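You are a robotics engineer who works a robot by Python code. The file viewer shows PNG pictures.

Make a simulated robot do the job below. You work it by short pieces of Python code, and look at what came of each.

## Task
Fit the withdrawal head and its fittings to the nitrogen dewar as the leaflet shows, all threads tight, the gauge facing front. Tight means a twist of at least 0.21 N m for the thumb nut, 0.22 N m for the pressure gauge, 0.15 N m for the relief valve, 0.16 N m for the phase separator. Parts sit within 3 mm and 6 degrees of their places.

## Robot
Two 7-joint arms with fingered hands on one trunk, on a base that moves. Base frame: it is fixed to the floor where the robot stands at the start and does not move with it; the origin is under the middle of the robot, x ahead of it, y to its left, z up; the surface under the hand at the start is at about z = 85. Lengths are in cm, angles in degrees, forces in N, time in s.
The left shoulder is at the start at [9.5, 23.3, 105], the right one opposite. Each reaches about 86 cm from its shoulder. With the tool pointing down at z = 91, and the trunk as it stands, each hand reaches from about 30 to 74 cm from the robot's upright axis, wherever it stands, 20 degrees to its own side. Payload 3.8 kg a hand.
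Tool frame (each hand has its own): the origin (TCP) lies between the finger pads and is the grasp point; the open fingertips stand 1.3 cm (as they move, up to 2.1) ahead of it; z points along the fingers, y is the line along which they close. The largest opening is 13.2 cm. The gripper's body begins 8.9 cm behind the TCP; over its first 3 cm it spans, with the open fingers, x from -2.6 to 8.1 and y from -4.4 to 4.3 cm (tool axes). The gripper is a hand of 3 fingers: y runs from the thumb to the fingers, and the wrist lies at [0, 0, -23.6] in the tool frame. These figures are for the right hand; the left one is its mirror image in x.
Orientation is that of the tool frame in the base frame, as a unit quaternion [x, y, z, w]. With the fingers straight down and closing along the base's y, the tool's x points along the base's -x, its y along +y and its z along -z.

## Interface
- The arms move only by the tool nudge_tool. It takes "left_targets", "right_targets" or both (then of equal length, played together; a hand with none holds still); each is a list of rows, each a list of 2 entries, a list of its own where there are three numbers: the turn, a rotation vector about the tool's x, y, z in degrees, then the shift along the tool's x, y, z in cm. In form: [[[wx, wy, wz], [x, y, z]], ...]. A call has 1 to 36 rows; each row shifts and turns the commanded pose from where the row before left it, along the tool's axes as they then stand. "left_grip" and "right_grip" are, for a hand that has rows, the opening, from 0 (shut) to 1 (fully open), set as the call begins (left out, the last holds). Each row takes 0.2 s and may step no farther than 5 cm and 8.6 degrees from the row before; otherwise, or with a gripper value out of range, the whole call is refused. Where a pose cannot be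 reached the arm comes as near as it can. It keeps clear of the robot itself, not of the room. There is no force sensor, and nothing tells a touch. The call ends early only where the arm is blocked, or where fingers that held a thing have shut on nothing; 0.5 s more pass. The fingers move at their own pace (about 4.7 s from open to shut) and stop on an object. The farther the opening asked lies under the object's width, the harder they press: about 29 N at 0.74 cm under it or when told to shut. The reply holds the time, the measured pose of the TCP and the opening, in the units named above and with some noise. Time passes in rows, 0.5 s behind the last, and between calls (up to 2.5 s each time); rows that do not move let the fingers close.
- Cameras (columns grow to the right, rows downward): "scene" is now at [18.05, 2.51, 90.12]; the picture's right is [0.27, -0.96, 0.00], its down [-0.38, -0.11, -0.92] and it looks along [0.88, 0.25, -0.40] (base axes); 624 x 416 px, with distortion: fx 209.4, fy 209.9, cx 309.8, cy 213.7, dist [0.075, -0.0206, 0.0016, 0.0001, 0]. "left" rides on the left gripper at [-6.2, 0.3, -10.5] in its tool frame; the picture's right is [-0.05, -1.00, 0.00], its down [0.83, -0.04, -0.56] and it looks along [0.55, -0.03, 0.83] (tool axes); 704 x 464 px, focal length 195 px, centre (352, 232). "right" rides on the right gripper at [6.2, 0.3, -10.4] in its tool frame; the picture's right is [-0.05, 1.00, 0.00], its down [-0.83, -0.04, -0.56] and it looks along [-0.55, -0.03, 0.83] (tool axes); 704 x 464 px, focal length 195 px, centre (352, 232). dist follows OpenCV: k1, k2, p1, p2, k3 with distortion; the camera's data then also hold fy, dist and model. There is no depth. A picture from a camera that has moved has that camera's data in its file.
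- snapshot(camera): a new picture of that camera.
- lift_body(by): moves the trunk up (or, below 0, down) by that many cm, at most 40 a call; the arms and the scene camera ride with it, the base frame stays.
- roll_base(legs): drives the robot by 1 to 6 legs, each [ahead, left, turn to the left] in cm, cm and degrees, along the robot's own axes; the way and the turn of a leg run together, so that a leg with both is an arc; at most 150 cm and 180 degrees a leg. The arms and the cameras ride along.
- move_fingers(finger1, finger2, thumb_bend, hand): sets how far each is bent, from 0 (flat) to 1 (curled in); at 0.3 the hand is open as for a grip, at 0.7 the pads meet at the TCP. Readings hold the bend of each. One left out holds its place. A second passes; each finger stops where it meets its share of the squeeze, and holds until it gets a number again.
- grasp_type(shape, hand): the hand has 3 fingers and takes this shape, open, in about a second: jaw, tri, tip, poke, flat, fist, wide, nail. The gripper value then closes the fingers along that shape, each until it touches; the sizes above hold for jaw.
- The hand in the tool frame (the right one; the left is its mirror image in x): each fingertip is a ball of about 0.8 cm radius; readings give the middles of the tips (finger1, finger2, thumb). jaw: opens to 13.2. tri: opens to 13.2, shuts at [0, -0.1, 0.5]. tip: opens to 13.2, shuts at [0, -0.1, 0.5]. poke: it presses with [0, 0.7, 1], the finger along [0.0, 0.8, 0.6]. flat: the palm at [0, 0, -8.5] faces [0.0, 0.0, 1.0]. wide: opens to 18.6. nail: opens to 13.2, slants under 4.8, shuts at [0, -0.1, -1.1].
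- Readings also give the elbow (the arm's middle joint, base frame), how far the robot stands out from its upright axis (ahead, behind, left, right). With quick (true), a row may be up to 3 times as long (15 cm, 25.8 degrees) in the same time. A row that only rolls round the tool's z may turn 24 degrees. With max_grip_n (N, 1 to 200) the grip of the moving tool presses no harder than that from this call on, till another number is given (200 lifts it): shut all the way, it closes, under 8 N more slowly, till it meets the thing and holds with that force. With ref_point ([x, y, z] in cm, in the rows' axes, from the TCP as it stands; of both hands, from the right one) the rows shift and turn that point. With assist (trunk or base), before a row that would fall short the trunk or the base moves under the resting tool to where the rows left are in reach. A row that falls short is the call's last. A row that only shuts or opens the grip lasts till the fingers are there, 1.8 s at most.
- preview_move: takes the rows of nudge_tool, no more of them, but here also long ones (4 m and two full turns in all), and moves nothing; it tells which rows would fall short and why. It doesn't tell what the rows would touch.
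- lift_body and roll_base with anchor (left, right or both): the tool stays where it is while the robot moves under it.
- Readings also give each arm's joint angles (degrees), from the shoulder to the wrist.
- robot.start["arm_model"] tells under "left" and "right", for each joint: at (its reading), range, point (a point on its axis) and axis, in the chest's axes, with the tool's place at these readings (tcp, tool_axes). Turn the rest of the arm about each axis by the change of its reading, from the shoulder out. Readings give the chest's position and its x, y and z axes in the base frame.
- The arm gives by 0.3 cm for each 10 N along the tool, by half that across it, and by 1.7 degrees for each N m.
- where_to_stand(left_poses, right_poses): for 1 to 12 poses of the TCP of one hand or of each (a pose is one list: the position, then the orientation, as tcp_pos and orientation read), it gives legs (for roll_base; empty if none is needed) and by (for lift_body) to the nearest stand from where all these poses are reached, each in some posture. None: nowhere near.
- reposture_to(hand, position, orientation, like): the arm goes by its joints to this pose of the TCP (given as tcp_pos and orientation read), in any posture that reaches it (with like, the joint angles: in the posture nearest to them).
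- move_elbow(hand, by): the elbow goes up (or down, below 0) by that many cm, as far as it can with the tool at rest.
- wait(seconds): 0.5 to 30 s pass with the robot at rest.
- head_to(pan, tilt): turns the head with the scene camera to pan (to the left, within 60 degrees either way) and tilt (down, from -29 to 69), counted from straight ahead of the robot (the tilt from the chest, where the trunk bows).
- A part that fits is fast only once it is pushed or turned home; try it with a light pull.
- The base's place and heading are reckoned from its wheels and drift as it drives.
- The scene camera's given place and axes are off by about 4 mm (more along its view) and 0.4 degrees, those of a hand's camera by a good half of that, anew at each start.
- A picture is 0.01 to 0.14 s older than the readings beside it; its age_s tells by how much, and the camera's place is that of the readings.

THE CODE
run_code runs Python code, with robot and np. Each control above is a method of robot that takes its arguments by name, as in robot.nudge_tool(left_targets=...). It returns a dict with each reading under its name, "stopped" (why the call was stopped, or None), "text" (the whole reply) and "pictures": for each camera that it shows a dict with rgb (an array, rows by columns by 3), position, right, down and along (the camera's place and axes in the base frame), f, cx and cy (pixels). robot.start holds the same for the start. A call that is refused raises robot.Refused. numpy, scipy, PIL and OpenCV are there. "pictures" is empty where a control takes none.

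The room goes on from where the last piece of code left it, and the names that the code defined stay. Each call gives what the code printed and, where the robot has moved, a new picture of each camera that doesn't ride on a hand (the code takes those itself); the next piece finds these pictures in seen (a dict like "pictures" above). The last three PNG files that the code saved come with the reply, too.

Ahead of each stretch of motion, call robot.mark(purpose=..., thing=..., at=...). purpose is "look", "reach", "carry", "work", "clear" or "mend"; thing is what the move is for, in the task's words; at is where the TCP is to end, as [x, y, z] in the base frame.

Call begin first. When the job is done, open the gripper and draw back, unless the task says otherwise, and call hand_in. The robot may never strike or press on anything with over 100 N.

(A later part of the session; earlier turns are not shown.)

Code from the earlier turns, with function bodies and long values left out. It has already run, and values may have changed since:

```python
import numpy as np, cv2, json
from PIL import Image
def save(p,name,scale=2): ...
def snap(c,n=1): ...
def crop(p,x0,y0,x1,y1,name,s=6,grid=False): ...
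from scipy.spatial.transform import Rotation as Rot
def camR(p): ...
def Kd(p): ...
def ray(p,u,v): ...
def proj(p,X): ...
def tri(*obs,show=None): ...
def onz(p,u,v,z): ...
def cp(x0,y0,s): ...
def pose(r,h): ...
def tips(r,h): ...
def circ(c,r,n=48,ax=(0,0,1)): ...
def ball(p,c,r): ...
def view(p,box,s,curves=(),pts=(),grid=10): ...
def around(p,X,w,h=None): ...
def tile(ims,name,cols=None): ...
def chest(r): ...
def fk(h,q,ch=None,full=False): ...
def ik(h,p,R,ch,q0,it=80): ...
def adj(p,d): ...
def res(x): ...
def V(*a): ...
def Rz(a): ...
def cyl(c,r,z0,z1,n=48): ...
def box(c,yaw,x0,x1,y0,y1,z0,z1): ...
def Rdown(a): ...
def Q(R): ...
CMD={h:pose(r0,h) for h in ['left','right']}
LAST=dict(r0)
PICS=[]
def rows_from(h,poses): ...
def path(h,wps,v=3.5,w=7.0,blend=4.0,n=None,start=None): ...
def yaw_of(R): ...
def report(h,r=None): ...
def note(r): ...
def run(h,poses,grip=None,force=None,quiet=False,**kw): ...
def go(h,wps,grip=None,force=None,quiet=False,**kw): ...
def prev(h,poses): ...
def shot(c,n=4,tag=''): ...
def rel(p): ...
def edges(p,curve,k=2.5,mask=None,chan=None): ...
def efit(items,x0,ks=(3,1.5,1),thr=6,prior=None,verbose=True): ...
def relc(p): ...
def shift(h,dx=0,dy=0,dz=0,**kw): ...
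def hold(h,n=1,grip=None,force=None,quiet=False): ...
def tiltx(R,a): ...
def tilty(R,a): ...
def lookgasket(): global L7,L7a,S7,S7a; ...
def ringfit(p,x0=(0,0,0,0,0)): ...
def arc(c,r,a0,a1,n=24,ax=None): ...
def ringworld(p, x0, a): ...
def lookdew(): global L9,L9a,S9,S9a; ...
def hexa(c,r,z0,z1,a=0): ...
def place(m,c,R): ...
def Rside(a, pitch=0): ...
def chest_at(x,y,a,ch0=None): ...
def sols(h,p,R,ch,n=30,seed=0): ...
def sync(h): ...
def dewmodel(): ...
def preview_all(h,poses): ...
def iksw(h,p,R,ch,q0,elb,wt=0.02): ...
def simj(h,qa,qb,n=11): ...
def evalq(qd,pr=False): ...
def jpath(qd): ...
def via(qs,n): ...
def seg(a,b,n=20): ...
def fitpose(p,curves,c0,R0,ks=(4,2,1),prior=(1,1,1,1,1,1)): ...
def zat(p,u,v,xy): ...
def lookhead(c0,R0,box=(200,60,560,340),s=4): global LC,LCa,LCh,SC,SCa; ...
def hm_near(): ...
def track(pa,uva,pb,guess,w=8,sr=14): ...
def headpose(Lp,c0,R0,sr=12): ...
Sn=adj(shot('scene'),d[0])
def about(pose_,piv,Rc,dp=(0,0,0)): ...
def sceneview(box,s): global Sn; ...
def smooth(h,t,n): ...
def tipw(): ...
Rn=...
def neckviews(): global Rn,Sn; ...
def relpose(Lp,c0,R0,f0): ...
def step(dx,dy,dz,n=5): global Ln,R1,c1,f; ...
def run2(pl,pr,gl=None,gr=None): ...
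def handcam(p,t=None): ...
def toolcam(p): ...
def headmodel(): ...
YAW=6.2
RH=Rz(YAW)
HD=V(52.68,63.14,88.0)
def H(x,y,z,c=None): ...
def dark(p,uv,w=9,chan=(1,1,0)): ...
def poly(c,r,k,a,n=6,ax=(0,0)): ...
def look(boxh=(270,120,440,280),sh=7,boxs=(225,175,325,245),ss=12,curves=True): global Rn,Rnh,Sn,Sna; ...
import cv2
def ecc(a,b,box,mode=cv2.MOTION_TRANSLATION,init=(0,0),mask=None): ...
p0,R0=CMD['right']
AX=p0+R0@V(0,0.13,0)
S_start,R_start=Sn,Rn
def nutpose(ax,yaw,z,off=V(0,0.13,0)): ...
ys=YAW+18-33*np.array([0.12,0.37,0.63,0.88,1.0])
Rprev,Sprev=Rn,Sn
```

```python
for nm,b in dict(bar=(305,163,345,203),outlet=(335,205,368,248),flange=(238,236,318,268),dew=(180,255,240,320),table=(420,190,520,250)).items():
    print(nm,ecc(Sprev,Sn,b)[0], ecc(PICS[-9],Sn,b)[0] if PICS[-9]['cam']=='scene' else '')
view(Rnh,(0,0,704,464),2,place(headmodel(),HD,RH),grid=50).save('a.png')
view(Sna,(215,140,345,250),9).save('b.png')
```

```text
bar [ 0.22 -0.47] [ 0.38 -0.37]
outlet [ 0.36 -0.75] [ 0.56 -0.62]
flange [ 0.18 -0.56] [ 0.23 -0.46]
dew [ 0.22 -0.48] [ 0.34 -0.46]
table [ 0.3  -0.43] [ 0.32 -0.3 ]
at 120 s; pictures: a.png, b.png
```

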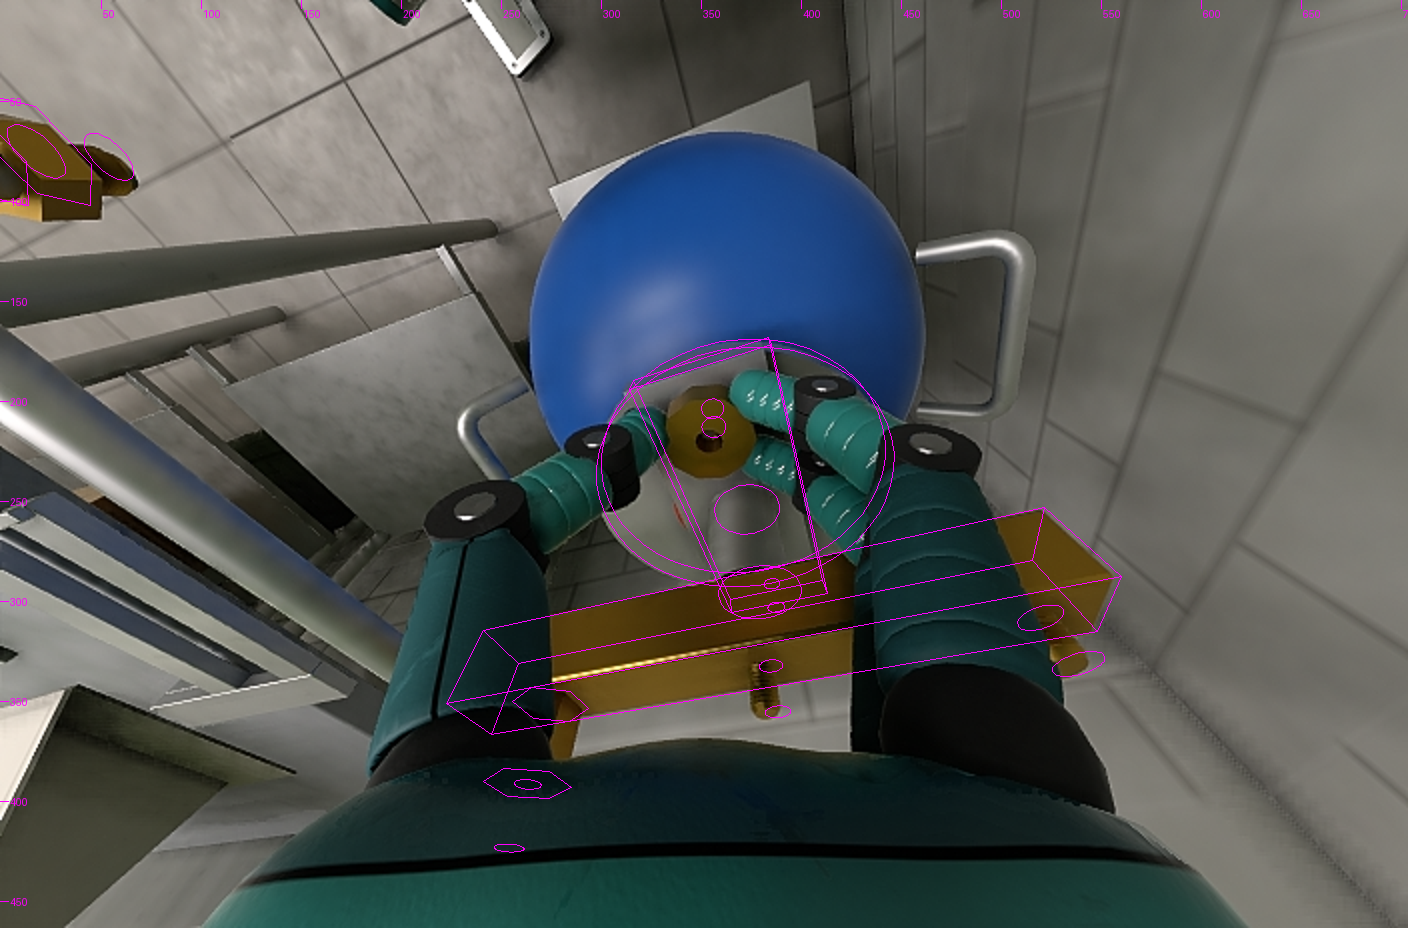

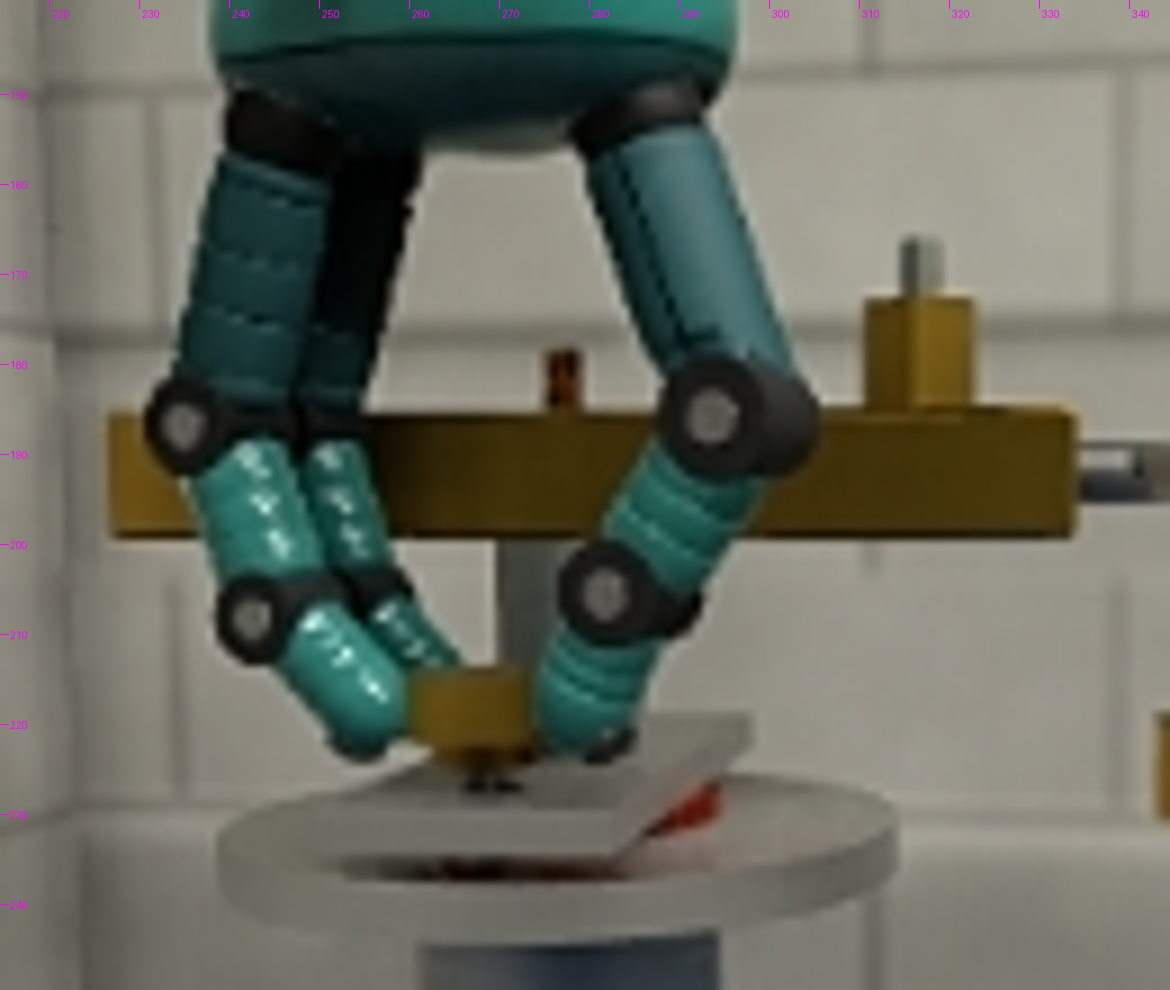

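```python
def rollrows(ax,y0,y1,z0,z1,off=V(0,0.13,0),step=8.0):
    n=max(2,int(np.ceil(abs(y1-y0)/step+0.8))); wt=np.minimum(1,np.minimum(np.arange(n)+1,n-np.arange(n))*0.6); s=np.cumsum(wt)/wt.sum()
    return [nutpose(ax,y0+(y1-y0)*k,z0+(z1-z0)*k,off) for k in s]
Z=90.28
run('right',[nutpose(AX,YAW-15,Z)]*2+rollrows(AX,YAW-15,YAW+23,Z,Z),grip=3.0)
Rprev,Sprev=Rn,Sn
look(boxh=(270,150,440,290),sh=7,boxs=(240,195,300,240),ss=18,curves=False)
print(LAST['right_fingertips'])
```

```text
t=121.6 right p=[47.87 62.21 90.32] yaw=28.9 dp=[ 0.   -0.05  0.04] dR=[ 0.03 -0.11 -0.35] w=2.83 q=[124.6, 46.9, -74.2, 94.5, 100.9, -93.7, -17.5] elb=[50.98, 32.63, 111.3]
[[1.21, 2.12, 0.52], [-1.21, 2.27, 0.59], [0.05, -2.25, 0.39]]
at 122 s; pictures: scene, a.png, b.png
```

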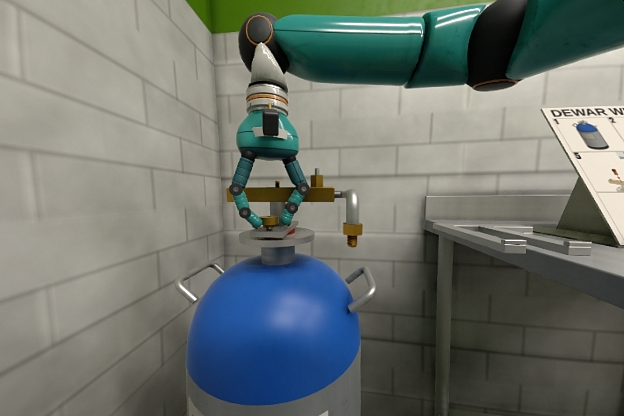

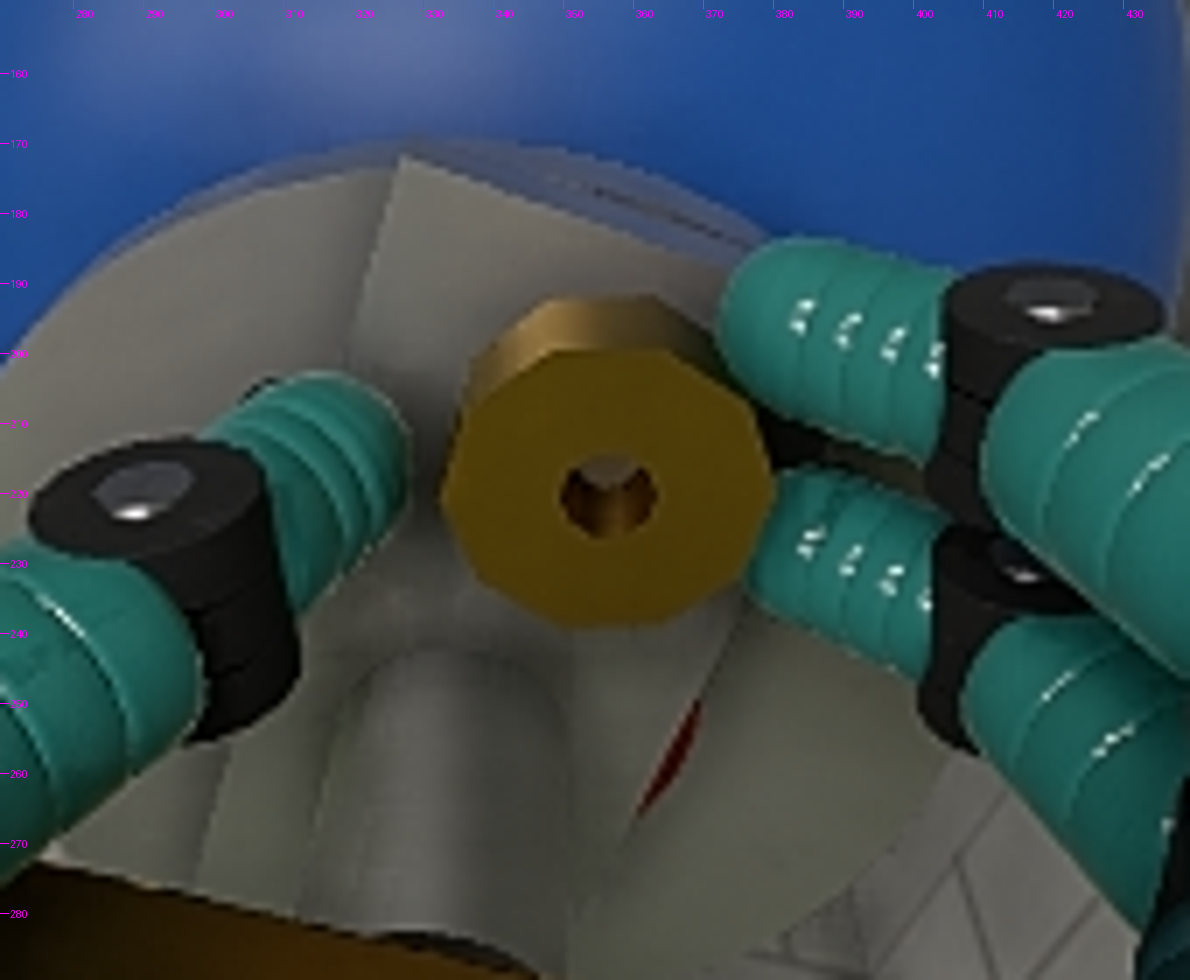

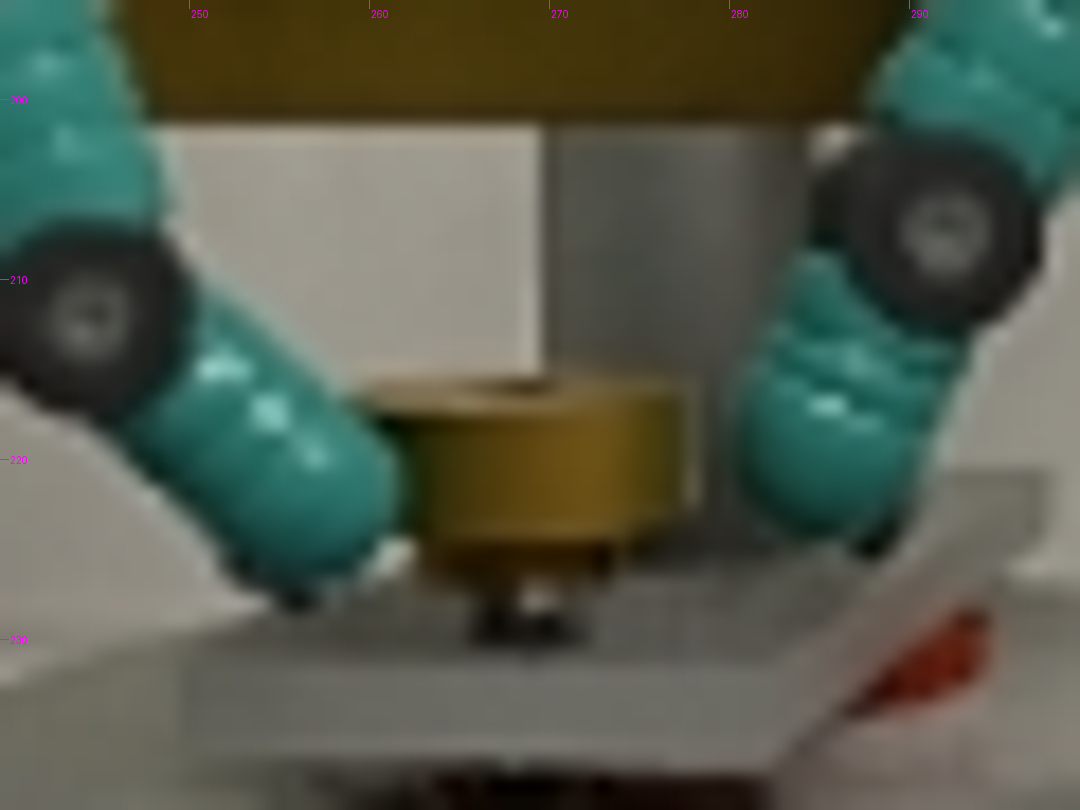

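```python
from scipy import ndimage, optimize
def polyfit_top(p,n=10,r=1.5,z=0.1,c0=(0,0.15),free_z=True):
    q=toolcam(p); im=p['rgb'].astype(float)
    def edges(x):
        a=np.radians(x[2])+np.arange(n+1)*2*np.pi/n; P=np.c_[x[0]+r*np.cos(a),x[1]+r*np.sin(a),np.full(n+1,x[3])]
        t=np.linspace(0.08,0.92,7)[None,:,None]; M=P[:-1,None]*(1-t)+P[1:,None]*t
        am=(a[:-1]+a[1:])/2; N=np.repeat(np.c_[np.cos(am),np.sin(am),0*am][:,None],7,1)
        return M.reshape(-1,3),N.reshape(-1,3),P
    def smp(uv): return np.stack([ndimage.map_coordinates(im[...,k],[uv[:,1],uv[:,0]],order=1) for k in range(3)],1)
    def sc(x):
        M,N,_=edges(x); g=np.linalg.norm(smp(proj(q,M+0.04*N))-smp(proj(q,M-0.04*N)),axis=1); return -np.mean(g)
    best=None
    for a0 in np.arange(0,360/n,360/n/4):
        x0=np.array([c0[0],c0[1],a0,z]); s=optimize.minimize(sc,x0,method='Nelder-Mead',options=dict(initial_simplex=np.vstack([x0,x0+np.diag([.08,.08,4,.1])]),xatol=2e-3,fatol=1e-2))
        if best is None or s.fun<best.fun: best=s
    x=best.x; x[2]%=360/n; return x,-best.fun,edges(x)[2]
x,s,P=polyfit_top(Rn,c0=(0,0.3)); print(x,s)
AX=AX+CMD['right'][1]@V(x[0],x[1]-0.15,0); print(AX)
S_ref=Sn
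def nutdrop(S):
    a=ecc(S_ref,S,(238,229,318,262))[0]; b=ecc(S_ref,S,(263,211,277,226),init=tuple(a))[0]; return (b-a)[1]/6.5
def stroke(ax,y0,y1,z,force=15,opening=3.0,back=True,pic=True):
    run('right',[nutpose(ax,y0,z)]*2+rollrows(ax,y0,y1,z,z-0.03),grip=0,force=force,quiet=True)
    p=shot('right',2); xe=polyfit_top(p)[0]; dR=np.degrees(Rot.from_matrix(pose(LAST,'right')[1]@CMD['right'][1].T).as_rotvec()); w=LAST['right_gripper_width']
    print('end',xe,'dR',dR,'w',w)
    if back:
        run('right',[nutpose(ax,y1,z-0.03)]*2+rollrows(ax,y1,y0,z-0.03,z-0.03),grip=opening,quiet=True)
        p=shot('right',2); print('   back',polyfit_top(p)[0],'t',LAST['t'])
for i in range(2):
    stroke(AX,YAW+23,YAW-17,Z); Z-=0.03
    Sn=shot('scene'); print('   drop',nutdrop(Sn))
look(boxh=(270,150,440,290),sh=7,boxs=(240,195,300,240),ss=18,curves=False)
```

```text
[ 0.08  0.32 19.6  -0.15] 40.49917152988214
[47.65 62.48 90.08]
end [-0.06  0.24 16.86 -0.1 ] dR [ 0.1  -0.12  0.02] w 2.09
   back [-0.03  0.09 21.15 -0.1 ] t 126.2
   drop 0.00783832256610577
end [-0.02  0.13 18.67 -0.13] dR [ 0.22 -0.14 -0.34] w 1.98
   back [-0.04  0.13 23.87 -0.21] t 132.2
   drop 0.021822415865384616
at 132 s; pictures: scene, a.png, b.png
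```

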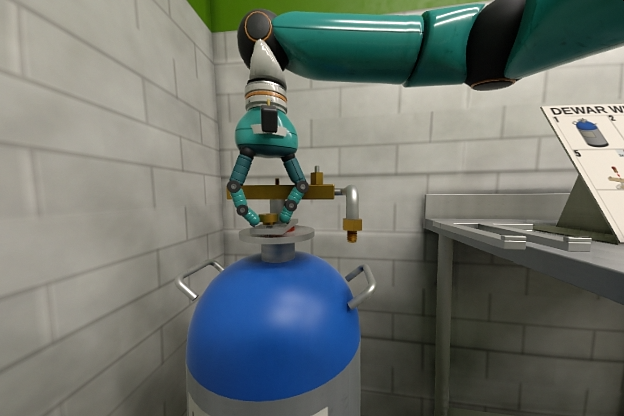

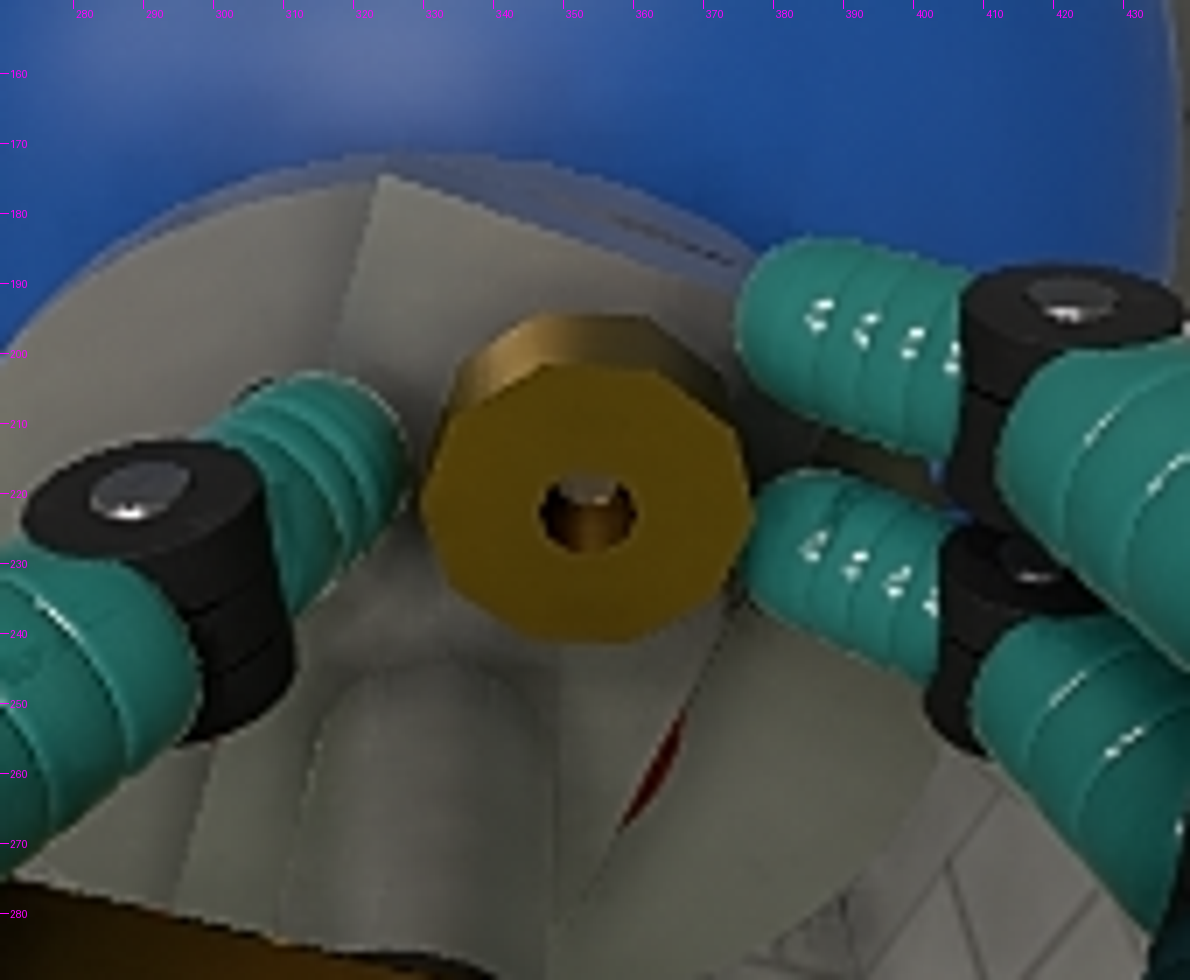

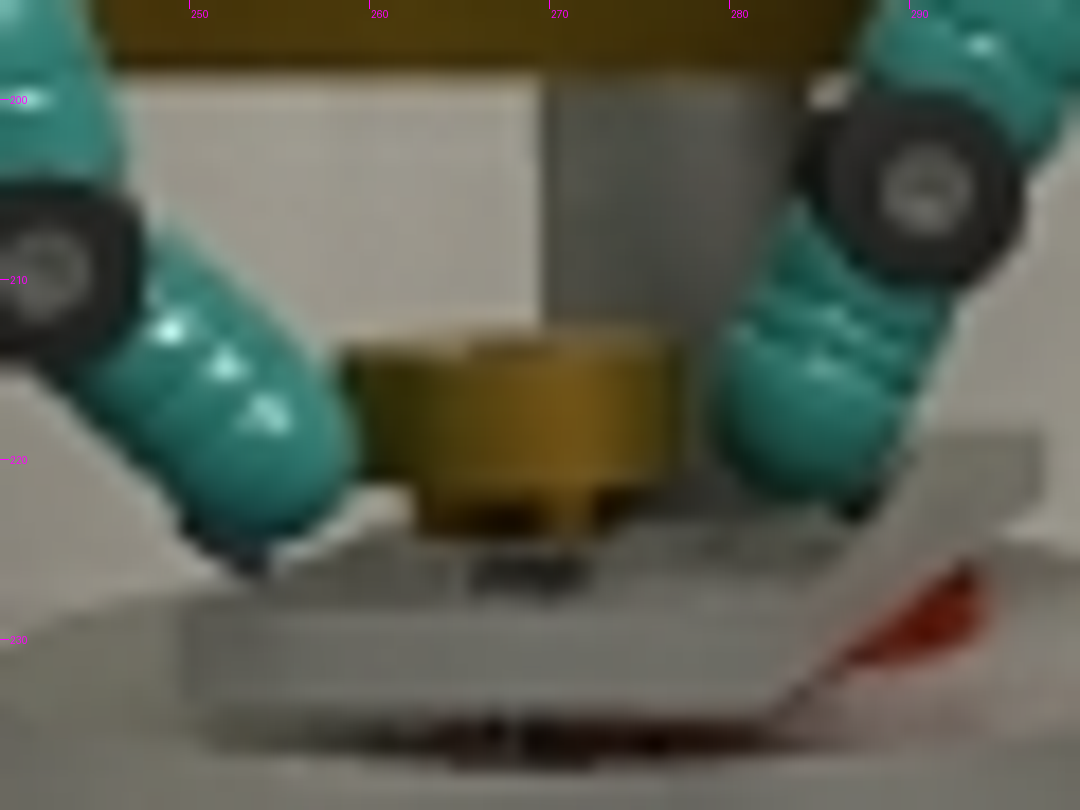

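```python
print(LAST['right_fingertips'])
DC=1.97
def th(a): return V(DC*np.sin(np.radians(a)),-2.3+DC*np.cos(np.radians(a)),0)
def fg(s,a): return V(1.2*s+DC*np.sin(np.radians(a)),2.28-DC*np.cos(np.radians(a)),0)
cusp=np.degrees(np.arcsin(1.2/DC))
LOOP=[th(-18),th(-36),th(-54),th(-70),V(-2.35,-1.0,0),V(-2.4,0.0,0),fg(-1,-30),fg(-1,-13),fg(-1,4),fg(-1,20),V(0,0.62,0),fg(1,-20),fg(1,-3),fg(1,12),V(1.68,-0.4,0),th(52),th(36),th(18),th(0)]
print(np.round(LOOP,2))
ths=[17,11,7]+[5.5]*40
seq=[th(0)]+LOOP+[V(0,0.1,0)]
zs=np.linspace(Z,Z-0.08,len(seq))
run('right',[nutpose(AX,YAW+t,z,c) for t,z,c in zip(ths,zs,seq)]); Z=zs[-1]
look(boxh=(270,150,440,290),sh=7,boxs=(240,195,300,240),ss=18,curves=False)
print(polyfit_top(Rn)[0],nutdrop(Sn))
```

```text
[[1.19, 2.34, 0.54], [-1.16, 2.36, 0.45], [0.06, -2.38, 0.37]]
[[-0.61 -0.43  0.  ]
 [-1.16 -0.71  0.  ]
 [-1.59 -1.14  0.  ]
 [-1.85 -1.63  0.  ]
 [-2.35 -1.    0.  ]
 [-2.4   0.    0.  ]
 [-2.18  0.57  0.  ]
 [-1.64  0.36  0.  ]
 [-1.06  0.31  0.  ]
 [-0.53  0.43  0.  ]
 [ 0.    0.62  0.  ]
 [ 0.53  0.43  0.  ]
 [ 1.1   0.31  0.  ]
 [ 1.61  0.35  0.  ]
 [ 1.68 -0.4   0.  ]
 [ 1.55 -1.09  0.  ]
 [ 1.16 -0.71  0.  ]
 [ 0.61 -0.43  0.  ]
 [ 0.   -0.33  0.  ]]
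t=136.8 right p=[47.69 62.4  90.18] yaw=11.7 dp=[0.02 0.02 0.04] dR=[ 0.24 -0.09  0.01] w=3.09 q=[126.0, 47.0, -75.4, 94.7, 101.8, -92.8, 0.1] elb=[50.84, 32.52, 111.65]
[-0.04  0.13  6.41 -0.14] 0.011253943810096154
at 137 s; pictures: scene, a.png, b.png
```

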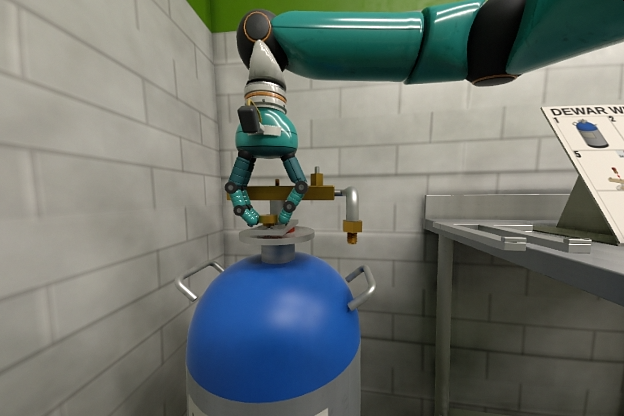

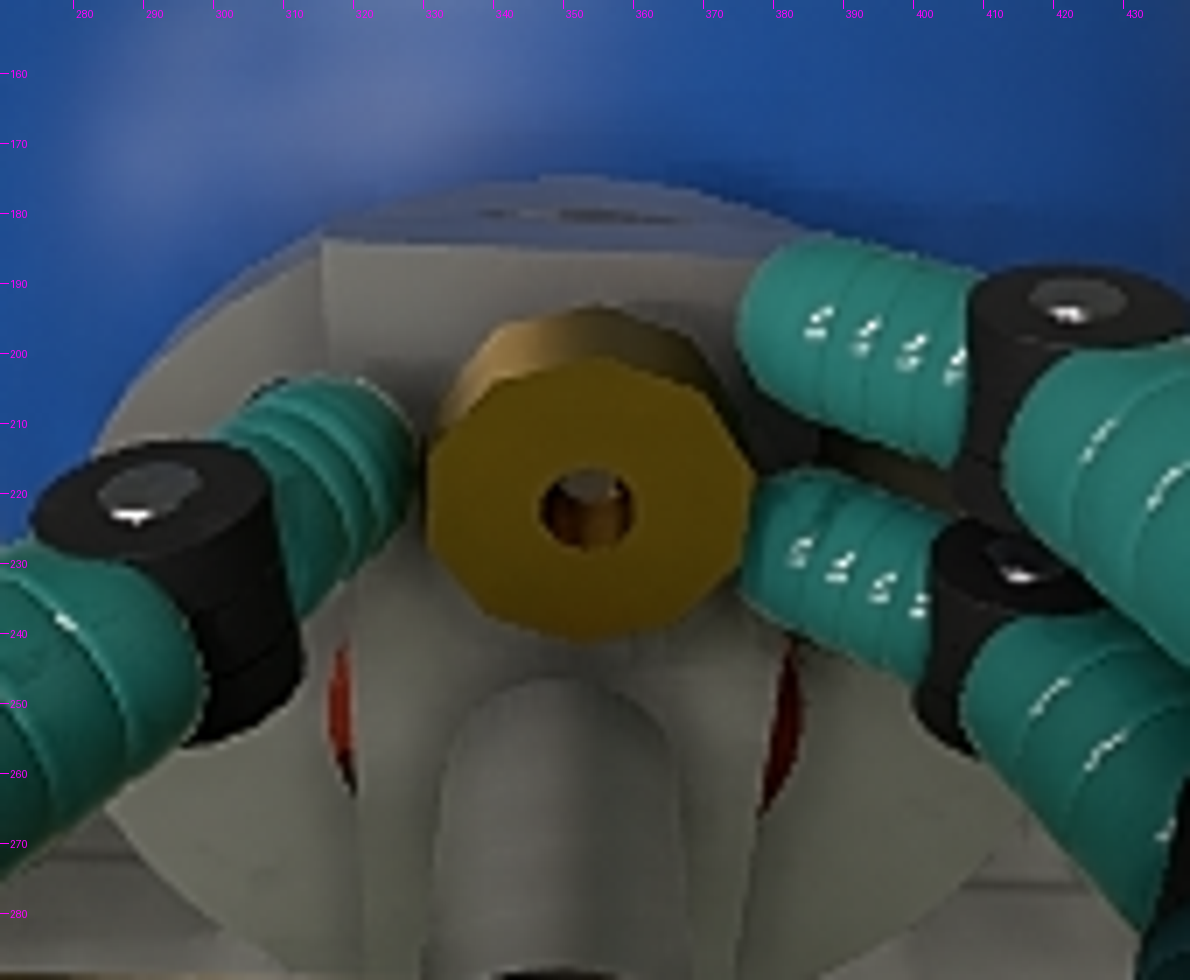

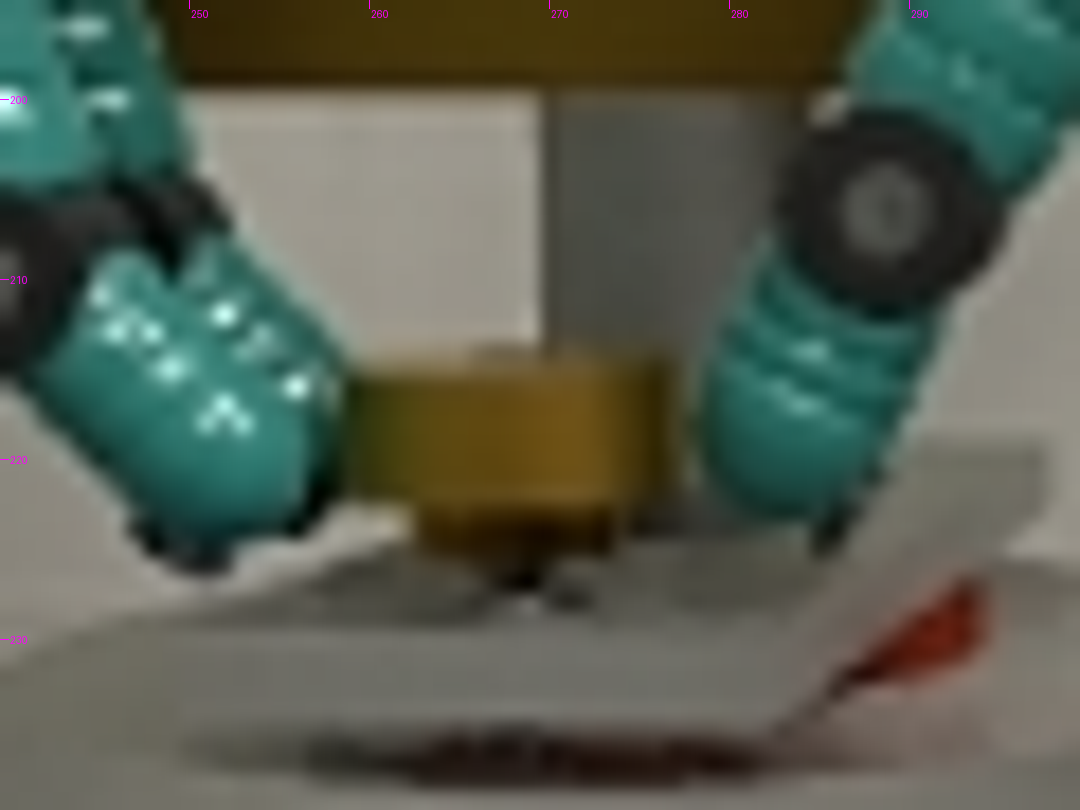

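```python
for p in PICS[R_start['id']-6:]:
    c=p['cmd']['right']; 
    if p['cam']=='right':
        x,s,_=polyfit_top(p); print(p['id'],'R',p['rd']['t'],'th %.1f'%(yaw_of(c[1])-YAW),'z %.2f'%c[0][2],x,'world ang %.1f'%((x[2]-yaw_of(c[1]))%36),'cam yaw %.2f'%(yaw_of(handcam(p)['Rt'])-yaw_of(c[1])),p['rd']['right_fingertips'])
    else:
        try: print(p['id'],'S drop %.3f'%nutdrop(p))
        except Exception as e: print('x')
ims=[view(p,(240,200,300,245),8) for p in PICS[R_start['id']-2:] if p['cam']=='scene']
W=Image.new('RGB',(480*3,360*3))
for i,im in enumerate(ims[:9]): W.paste(im,(480*(i%3),360*(i//3)))
W.save('a.png')
ims=[view(p,(310,180,400,255),5) for p in PICS[R_start['id']-2:] if p['cam']=='right']
W=Image.new('RGB',(450*4,375*3))
for i,im in enumerate(ims[:12]): W.paste(im,(450*(i%4),375*(i//4)))
W.save('b.png')
```

```text
87 R 115.9 th 18.0 z 91.63 [ 0.02  0.18 18.45  0.05] world ang 30.2 cam yaw 0.10 [[1.23, 1.7, 0.48], [-1.14, 1.94, 0.43], [-0.03, -1.95, 0.43]]
x
89 R 116.9 th 18.0 z 90.98 [ 0.01  0.18 18.2   0.05] world ang 30.0 cam yaw 0.09 [[1.23, 1.7, 0.48], [-1.14, 1.94, 0.43], [-0.01, -1.79, 0.4]]
90 S drop -0.623
91 R 117.7 th 18.0 z 90.38 [ 0.03  0.19 18.32  0.03] world ang 30.1 cam yaw 0.11 [[1.23, 1.7, 0.48], [-1.14, 1.94, 0.43], [0.0, -1.94, 0.37]]
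92 S drop -0.020
93 R 118.3 th 18.0 z 90.08 [-0.    0.16 16.89  0.02] world ang 28.7 cam yaw 0.07 [[1.23, 1.7, 0.48], [-1.14, 1.94, 0.43], [0.0, -1.94, 0.37]]
94 S drop -0.020
95 R 119.6 th -15.0 z 90.08 [ 0.01  0.17 17.24  0.04] world ang 26.0 cam yaw 0.20 [[1.23, 1.7, 0.48], [-1.14, 1.94, 0.43], [-0.01, -1.85, 0.41]]
96 S drop -0.104
97 R 121.6 th 23.0 z 90.28 [ 0.08  0.32 19.6  -0.15] world ang 26.4 cam yaw -0.25 [[1.21, 2.12, 0.52], [-1.21, 2.27, 0.59], [0.05, -2.25, 0.39]]
98 S drop 0.000
99 R 123.7 th -17.0 z 90.25 [-0.06  0.24 16.86 -0.1 ] world ang 27.7 cam yaw 0.06 [[1.25, 1.67, 0.55], [-1.26, 2.1, 0.53], [-0.04, -1.75, 0.43]]
100 R 126.2 th 23.0 z 90.25 [-0.03  0.09 21.15 -0.1 ] world ang 27.9 cam yaw -0.36 [[1.22, 2.33, 0.51], [-1.22, 2.42, 0.5], [0.01, -2.37, 0.44]]
101 S drop 0.008
102 R 129.3 th -17.0 z 90.22 [-0.02  0.13 18.67 -0.13] world ang 29.5 cam yaw -0.31 [[1.18, 1.48, 0.52], [-1.17, 1.84, 0.51], [-0.05, -1.95, 0.35]]
103 R 132.2 th 23.0 z 90.22 [-0.04  0.13 23.87 -0.21] world ang 30.7 cam yaw -0.01 [[1.19, 2.34, 0.54], [-1.16, 2.36, 0.45], [0.06, -2.38, 0.37]]
104 S drop 0.022
105 R 132.2 th 23.0 z 90.22 [-0.04  0.13 23.87 -0.21] world ang 30.7 cam yaw -0.01 [[1.19, 2.34, 0.54], [-1.16, 2.36, 0.45], [0.06, -2.38, 0.37]]
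106 S drop 0.023
107 R 136.8 th 5.5 z 90.14 [-0.04  0.13  6.41 -0.14] world ang 30.7 cam yaw -0.00 [[1.19, 2.34, 0.54], [-1.16, 2.36, 0.45], [0.03, -2.26, 0.37]]
108 S drop 0.011
at 137 s; pictures: a.png, b.png
```

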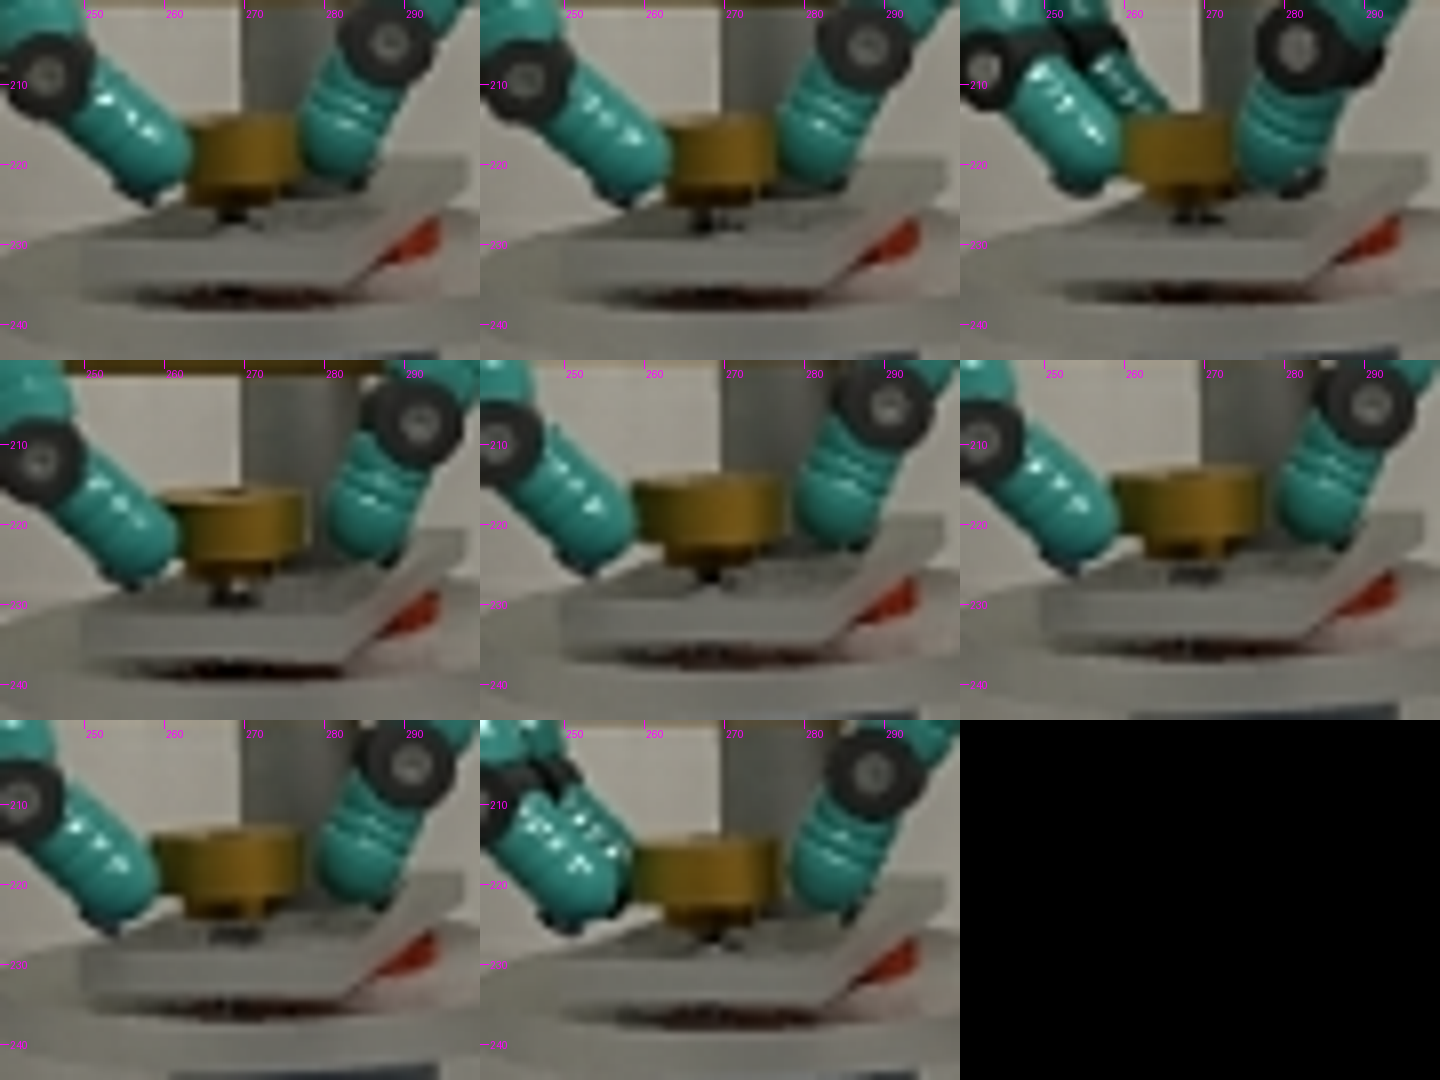

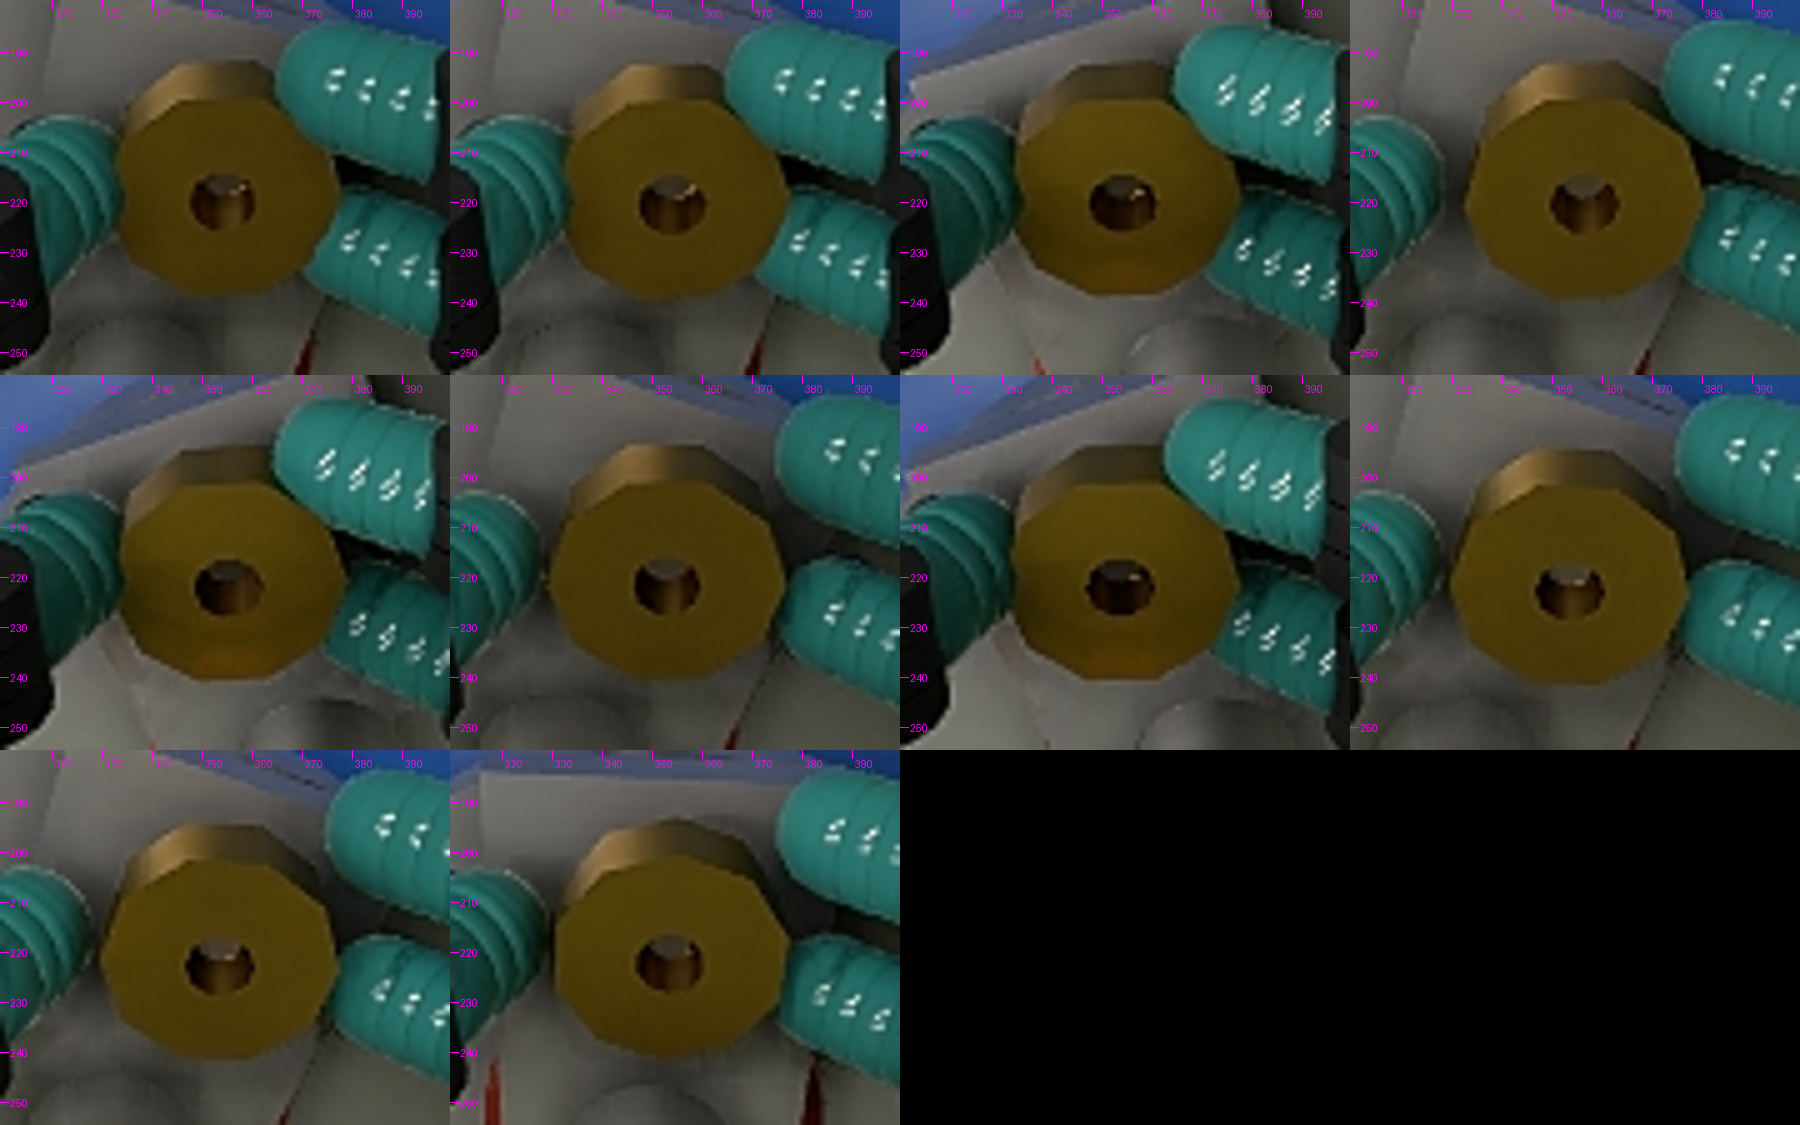

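```python
Z=90.25
def wang(p):
    x=polyfit_top(p)[0]; return x,(x[2]-yaw_of(handcam(p)['Rt']))%36
run('right',[nutpose(AX,YAW+5.5,Z)]*2+rollrows(AX,YAW+5.5,YAW-17,Z,Z-0.1),grip=0,force=15)
look(boxh=(270,150,440,290),sh=7,boxs=(240,195,300,240),ss=18,curves=False)
print(wang(Rn),LAST['right_fingertips'])
```

```text
t=138.3 right p=[47.51 62.38 90.16] yaw=-10.8 dp=[-0.12  0.03  0.01] dR=[ 0.45 -0.16  0.02] w=2.26 q=[127.6, 47.5, -77.4, 95.2, 103.0, -91.3, 22.5] elb=[50.76, 32.61, 112.15]
(array([-0.08,  0.23,  0.18, -0.16]), np.float64(11.012146966559555)) [[1.16, 1.64, 0.34], [-1.21, 2.0, 0.53], [0.06, -1.81, 0.26]]
at 138 s; pictures: scene, a.png, b.png
```

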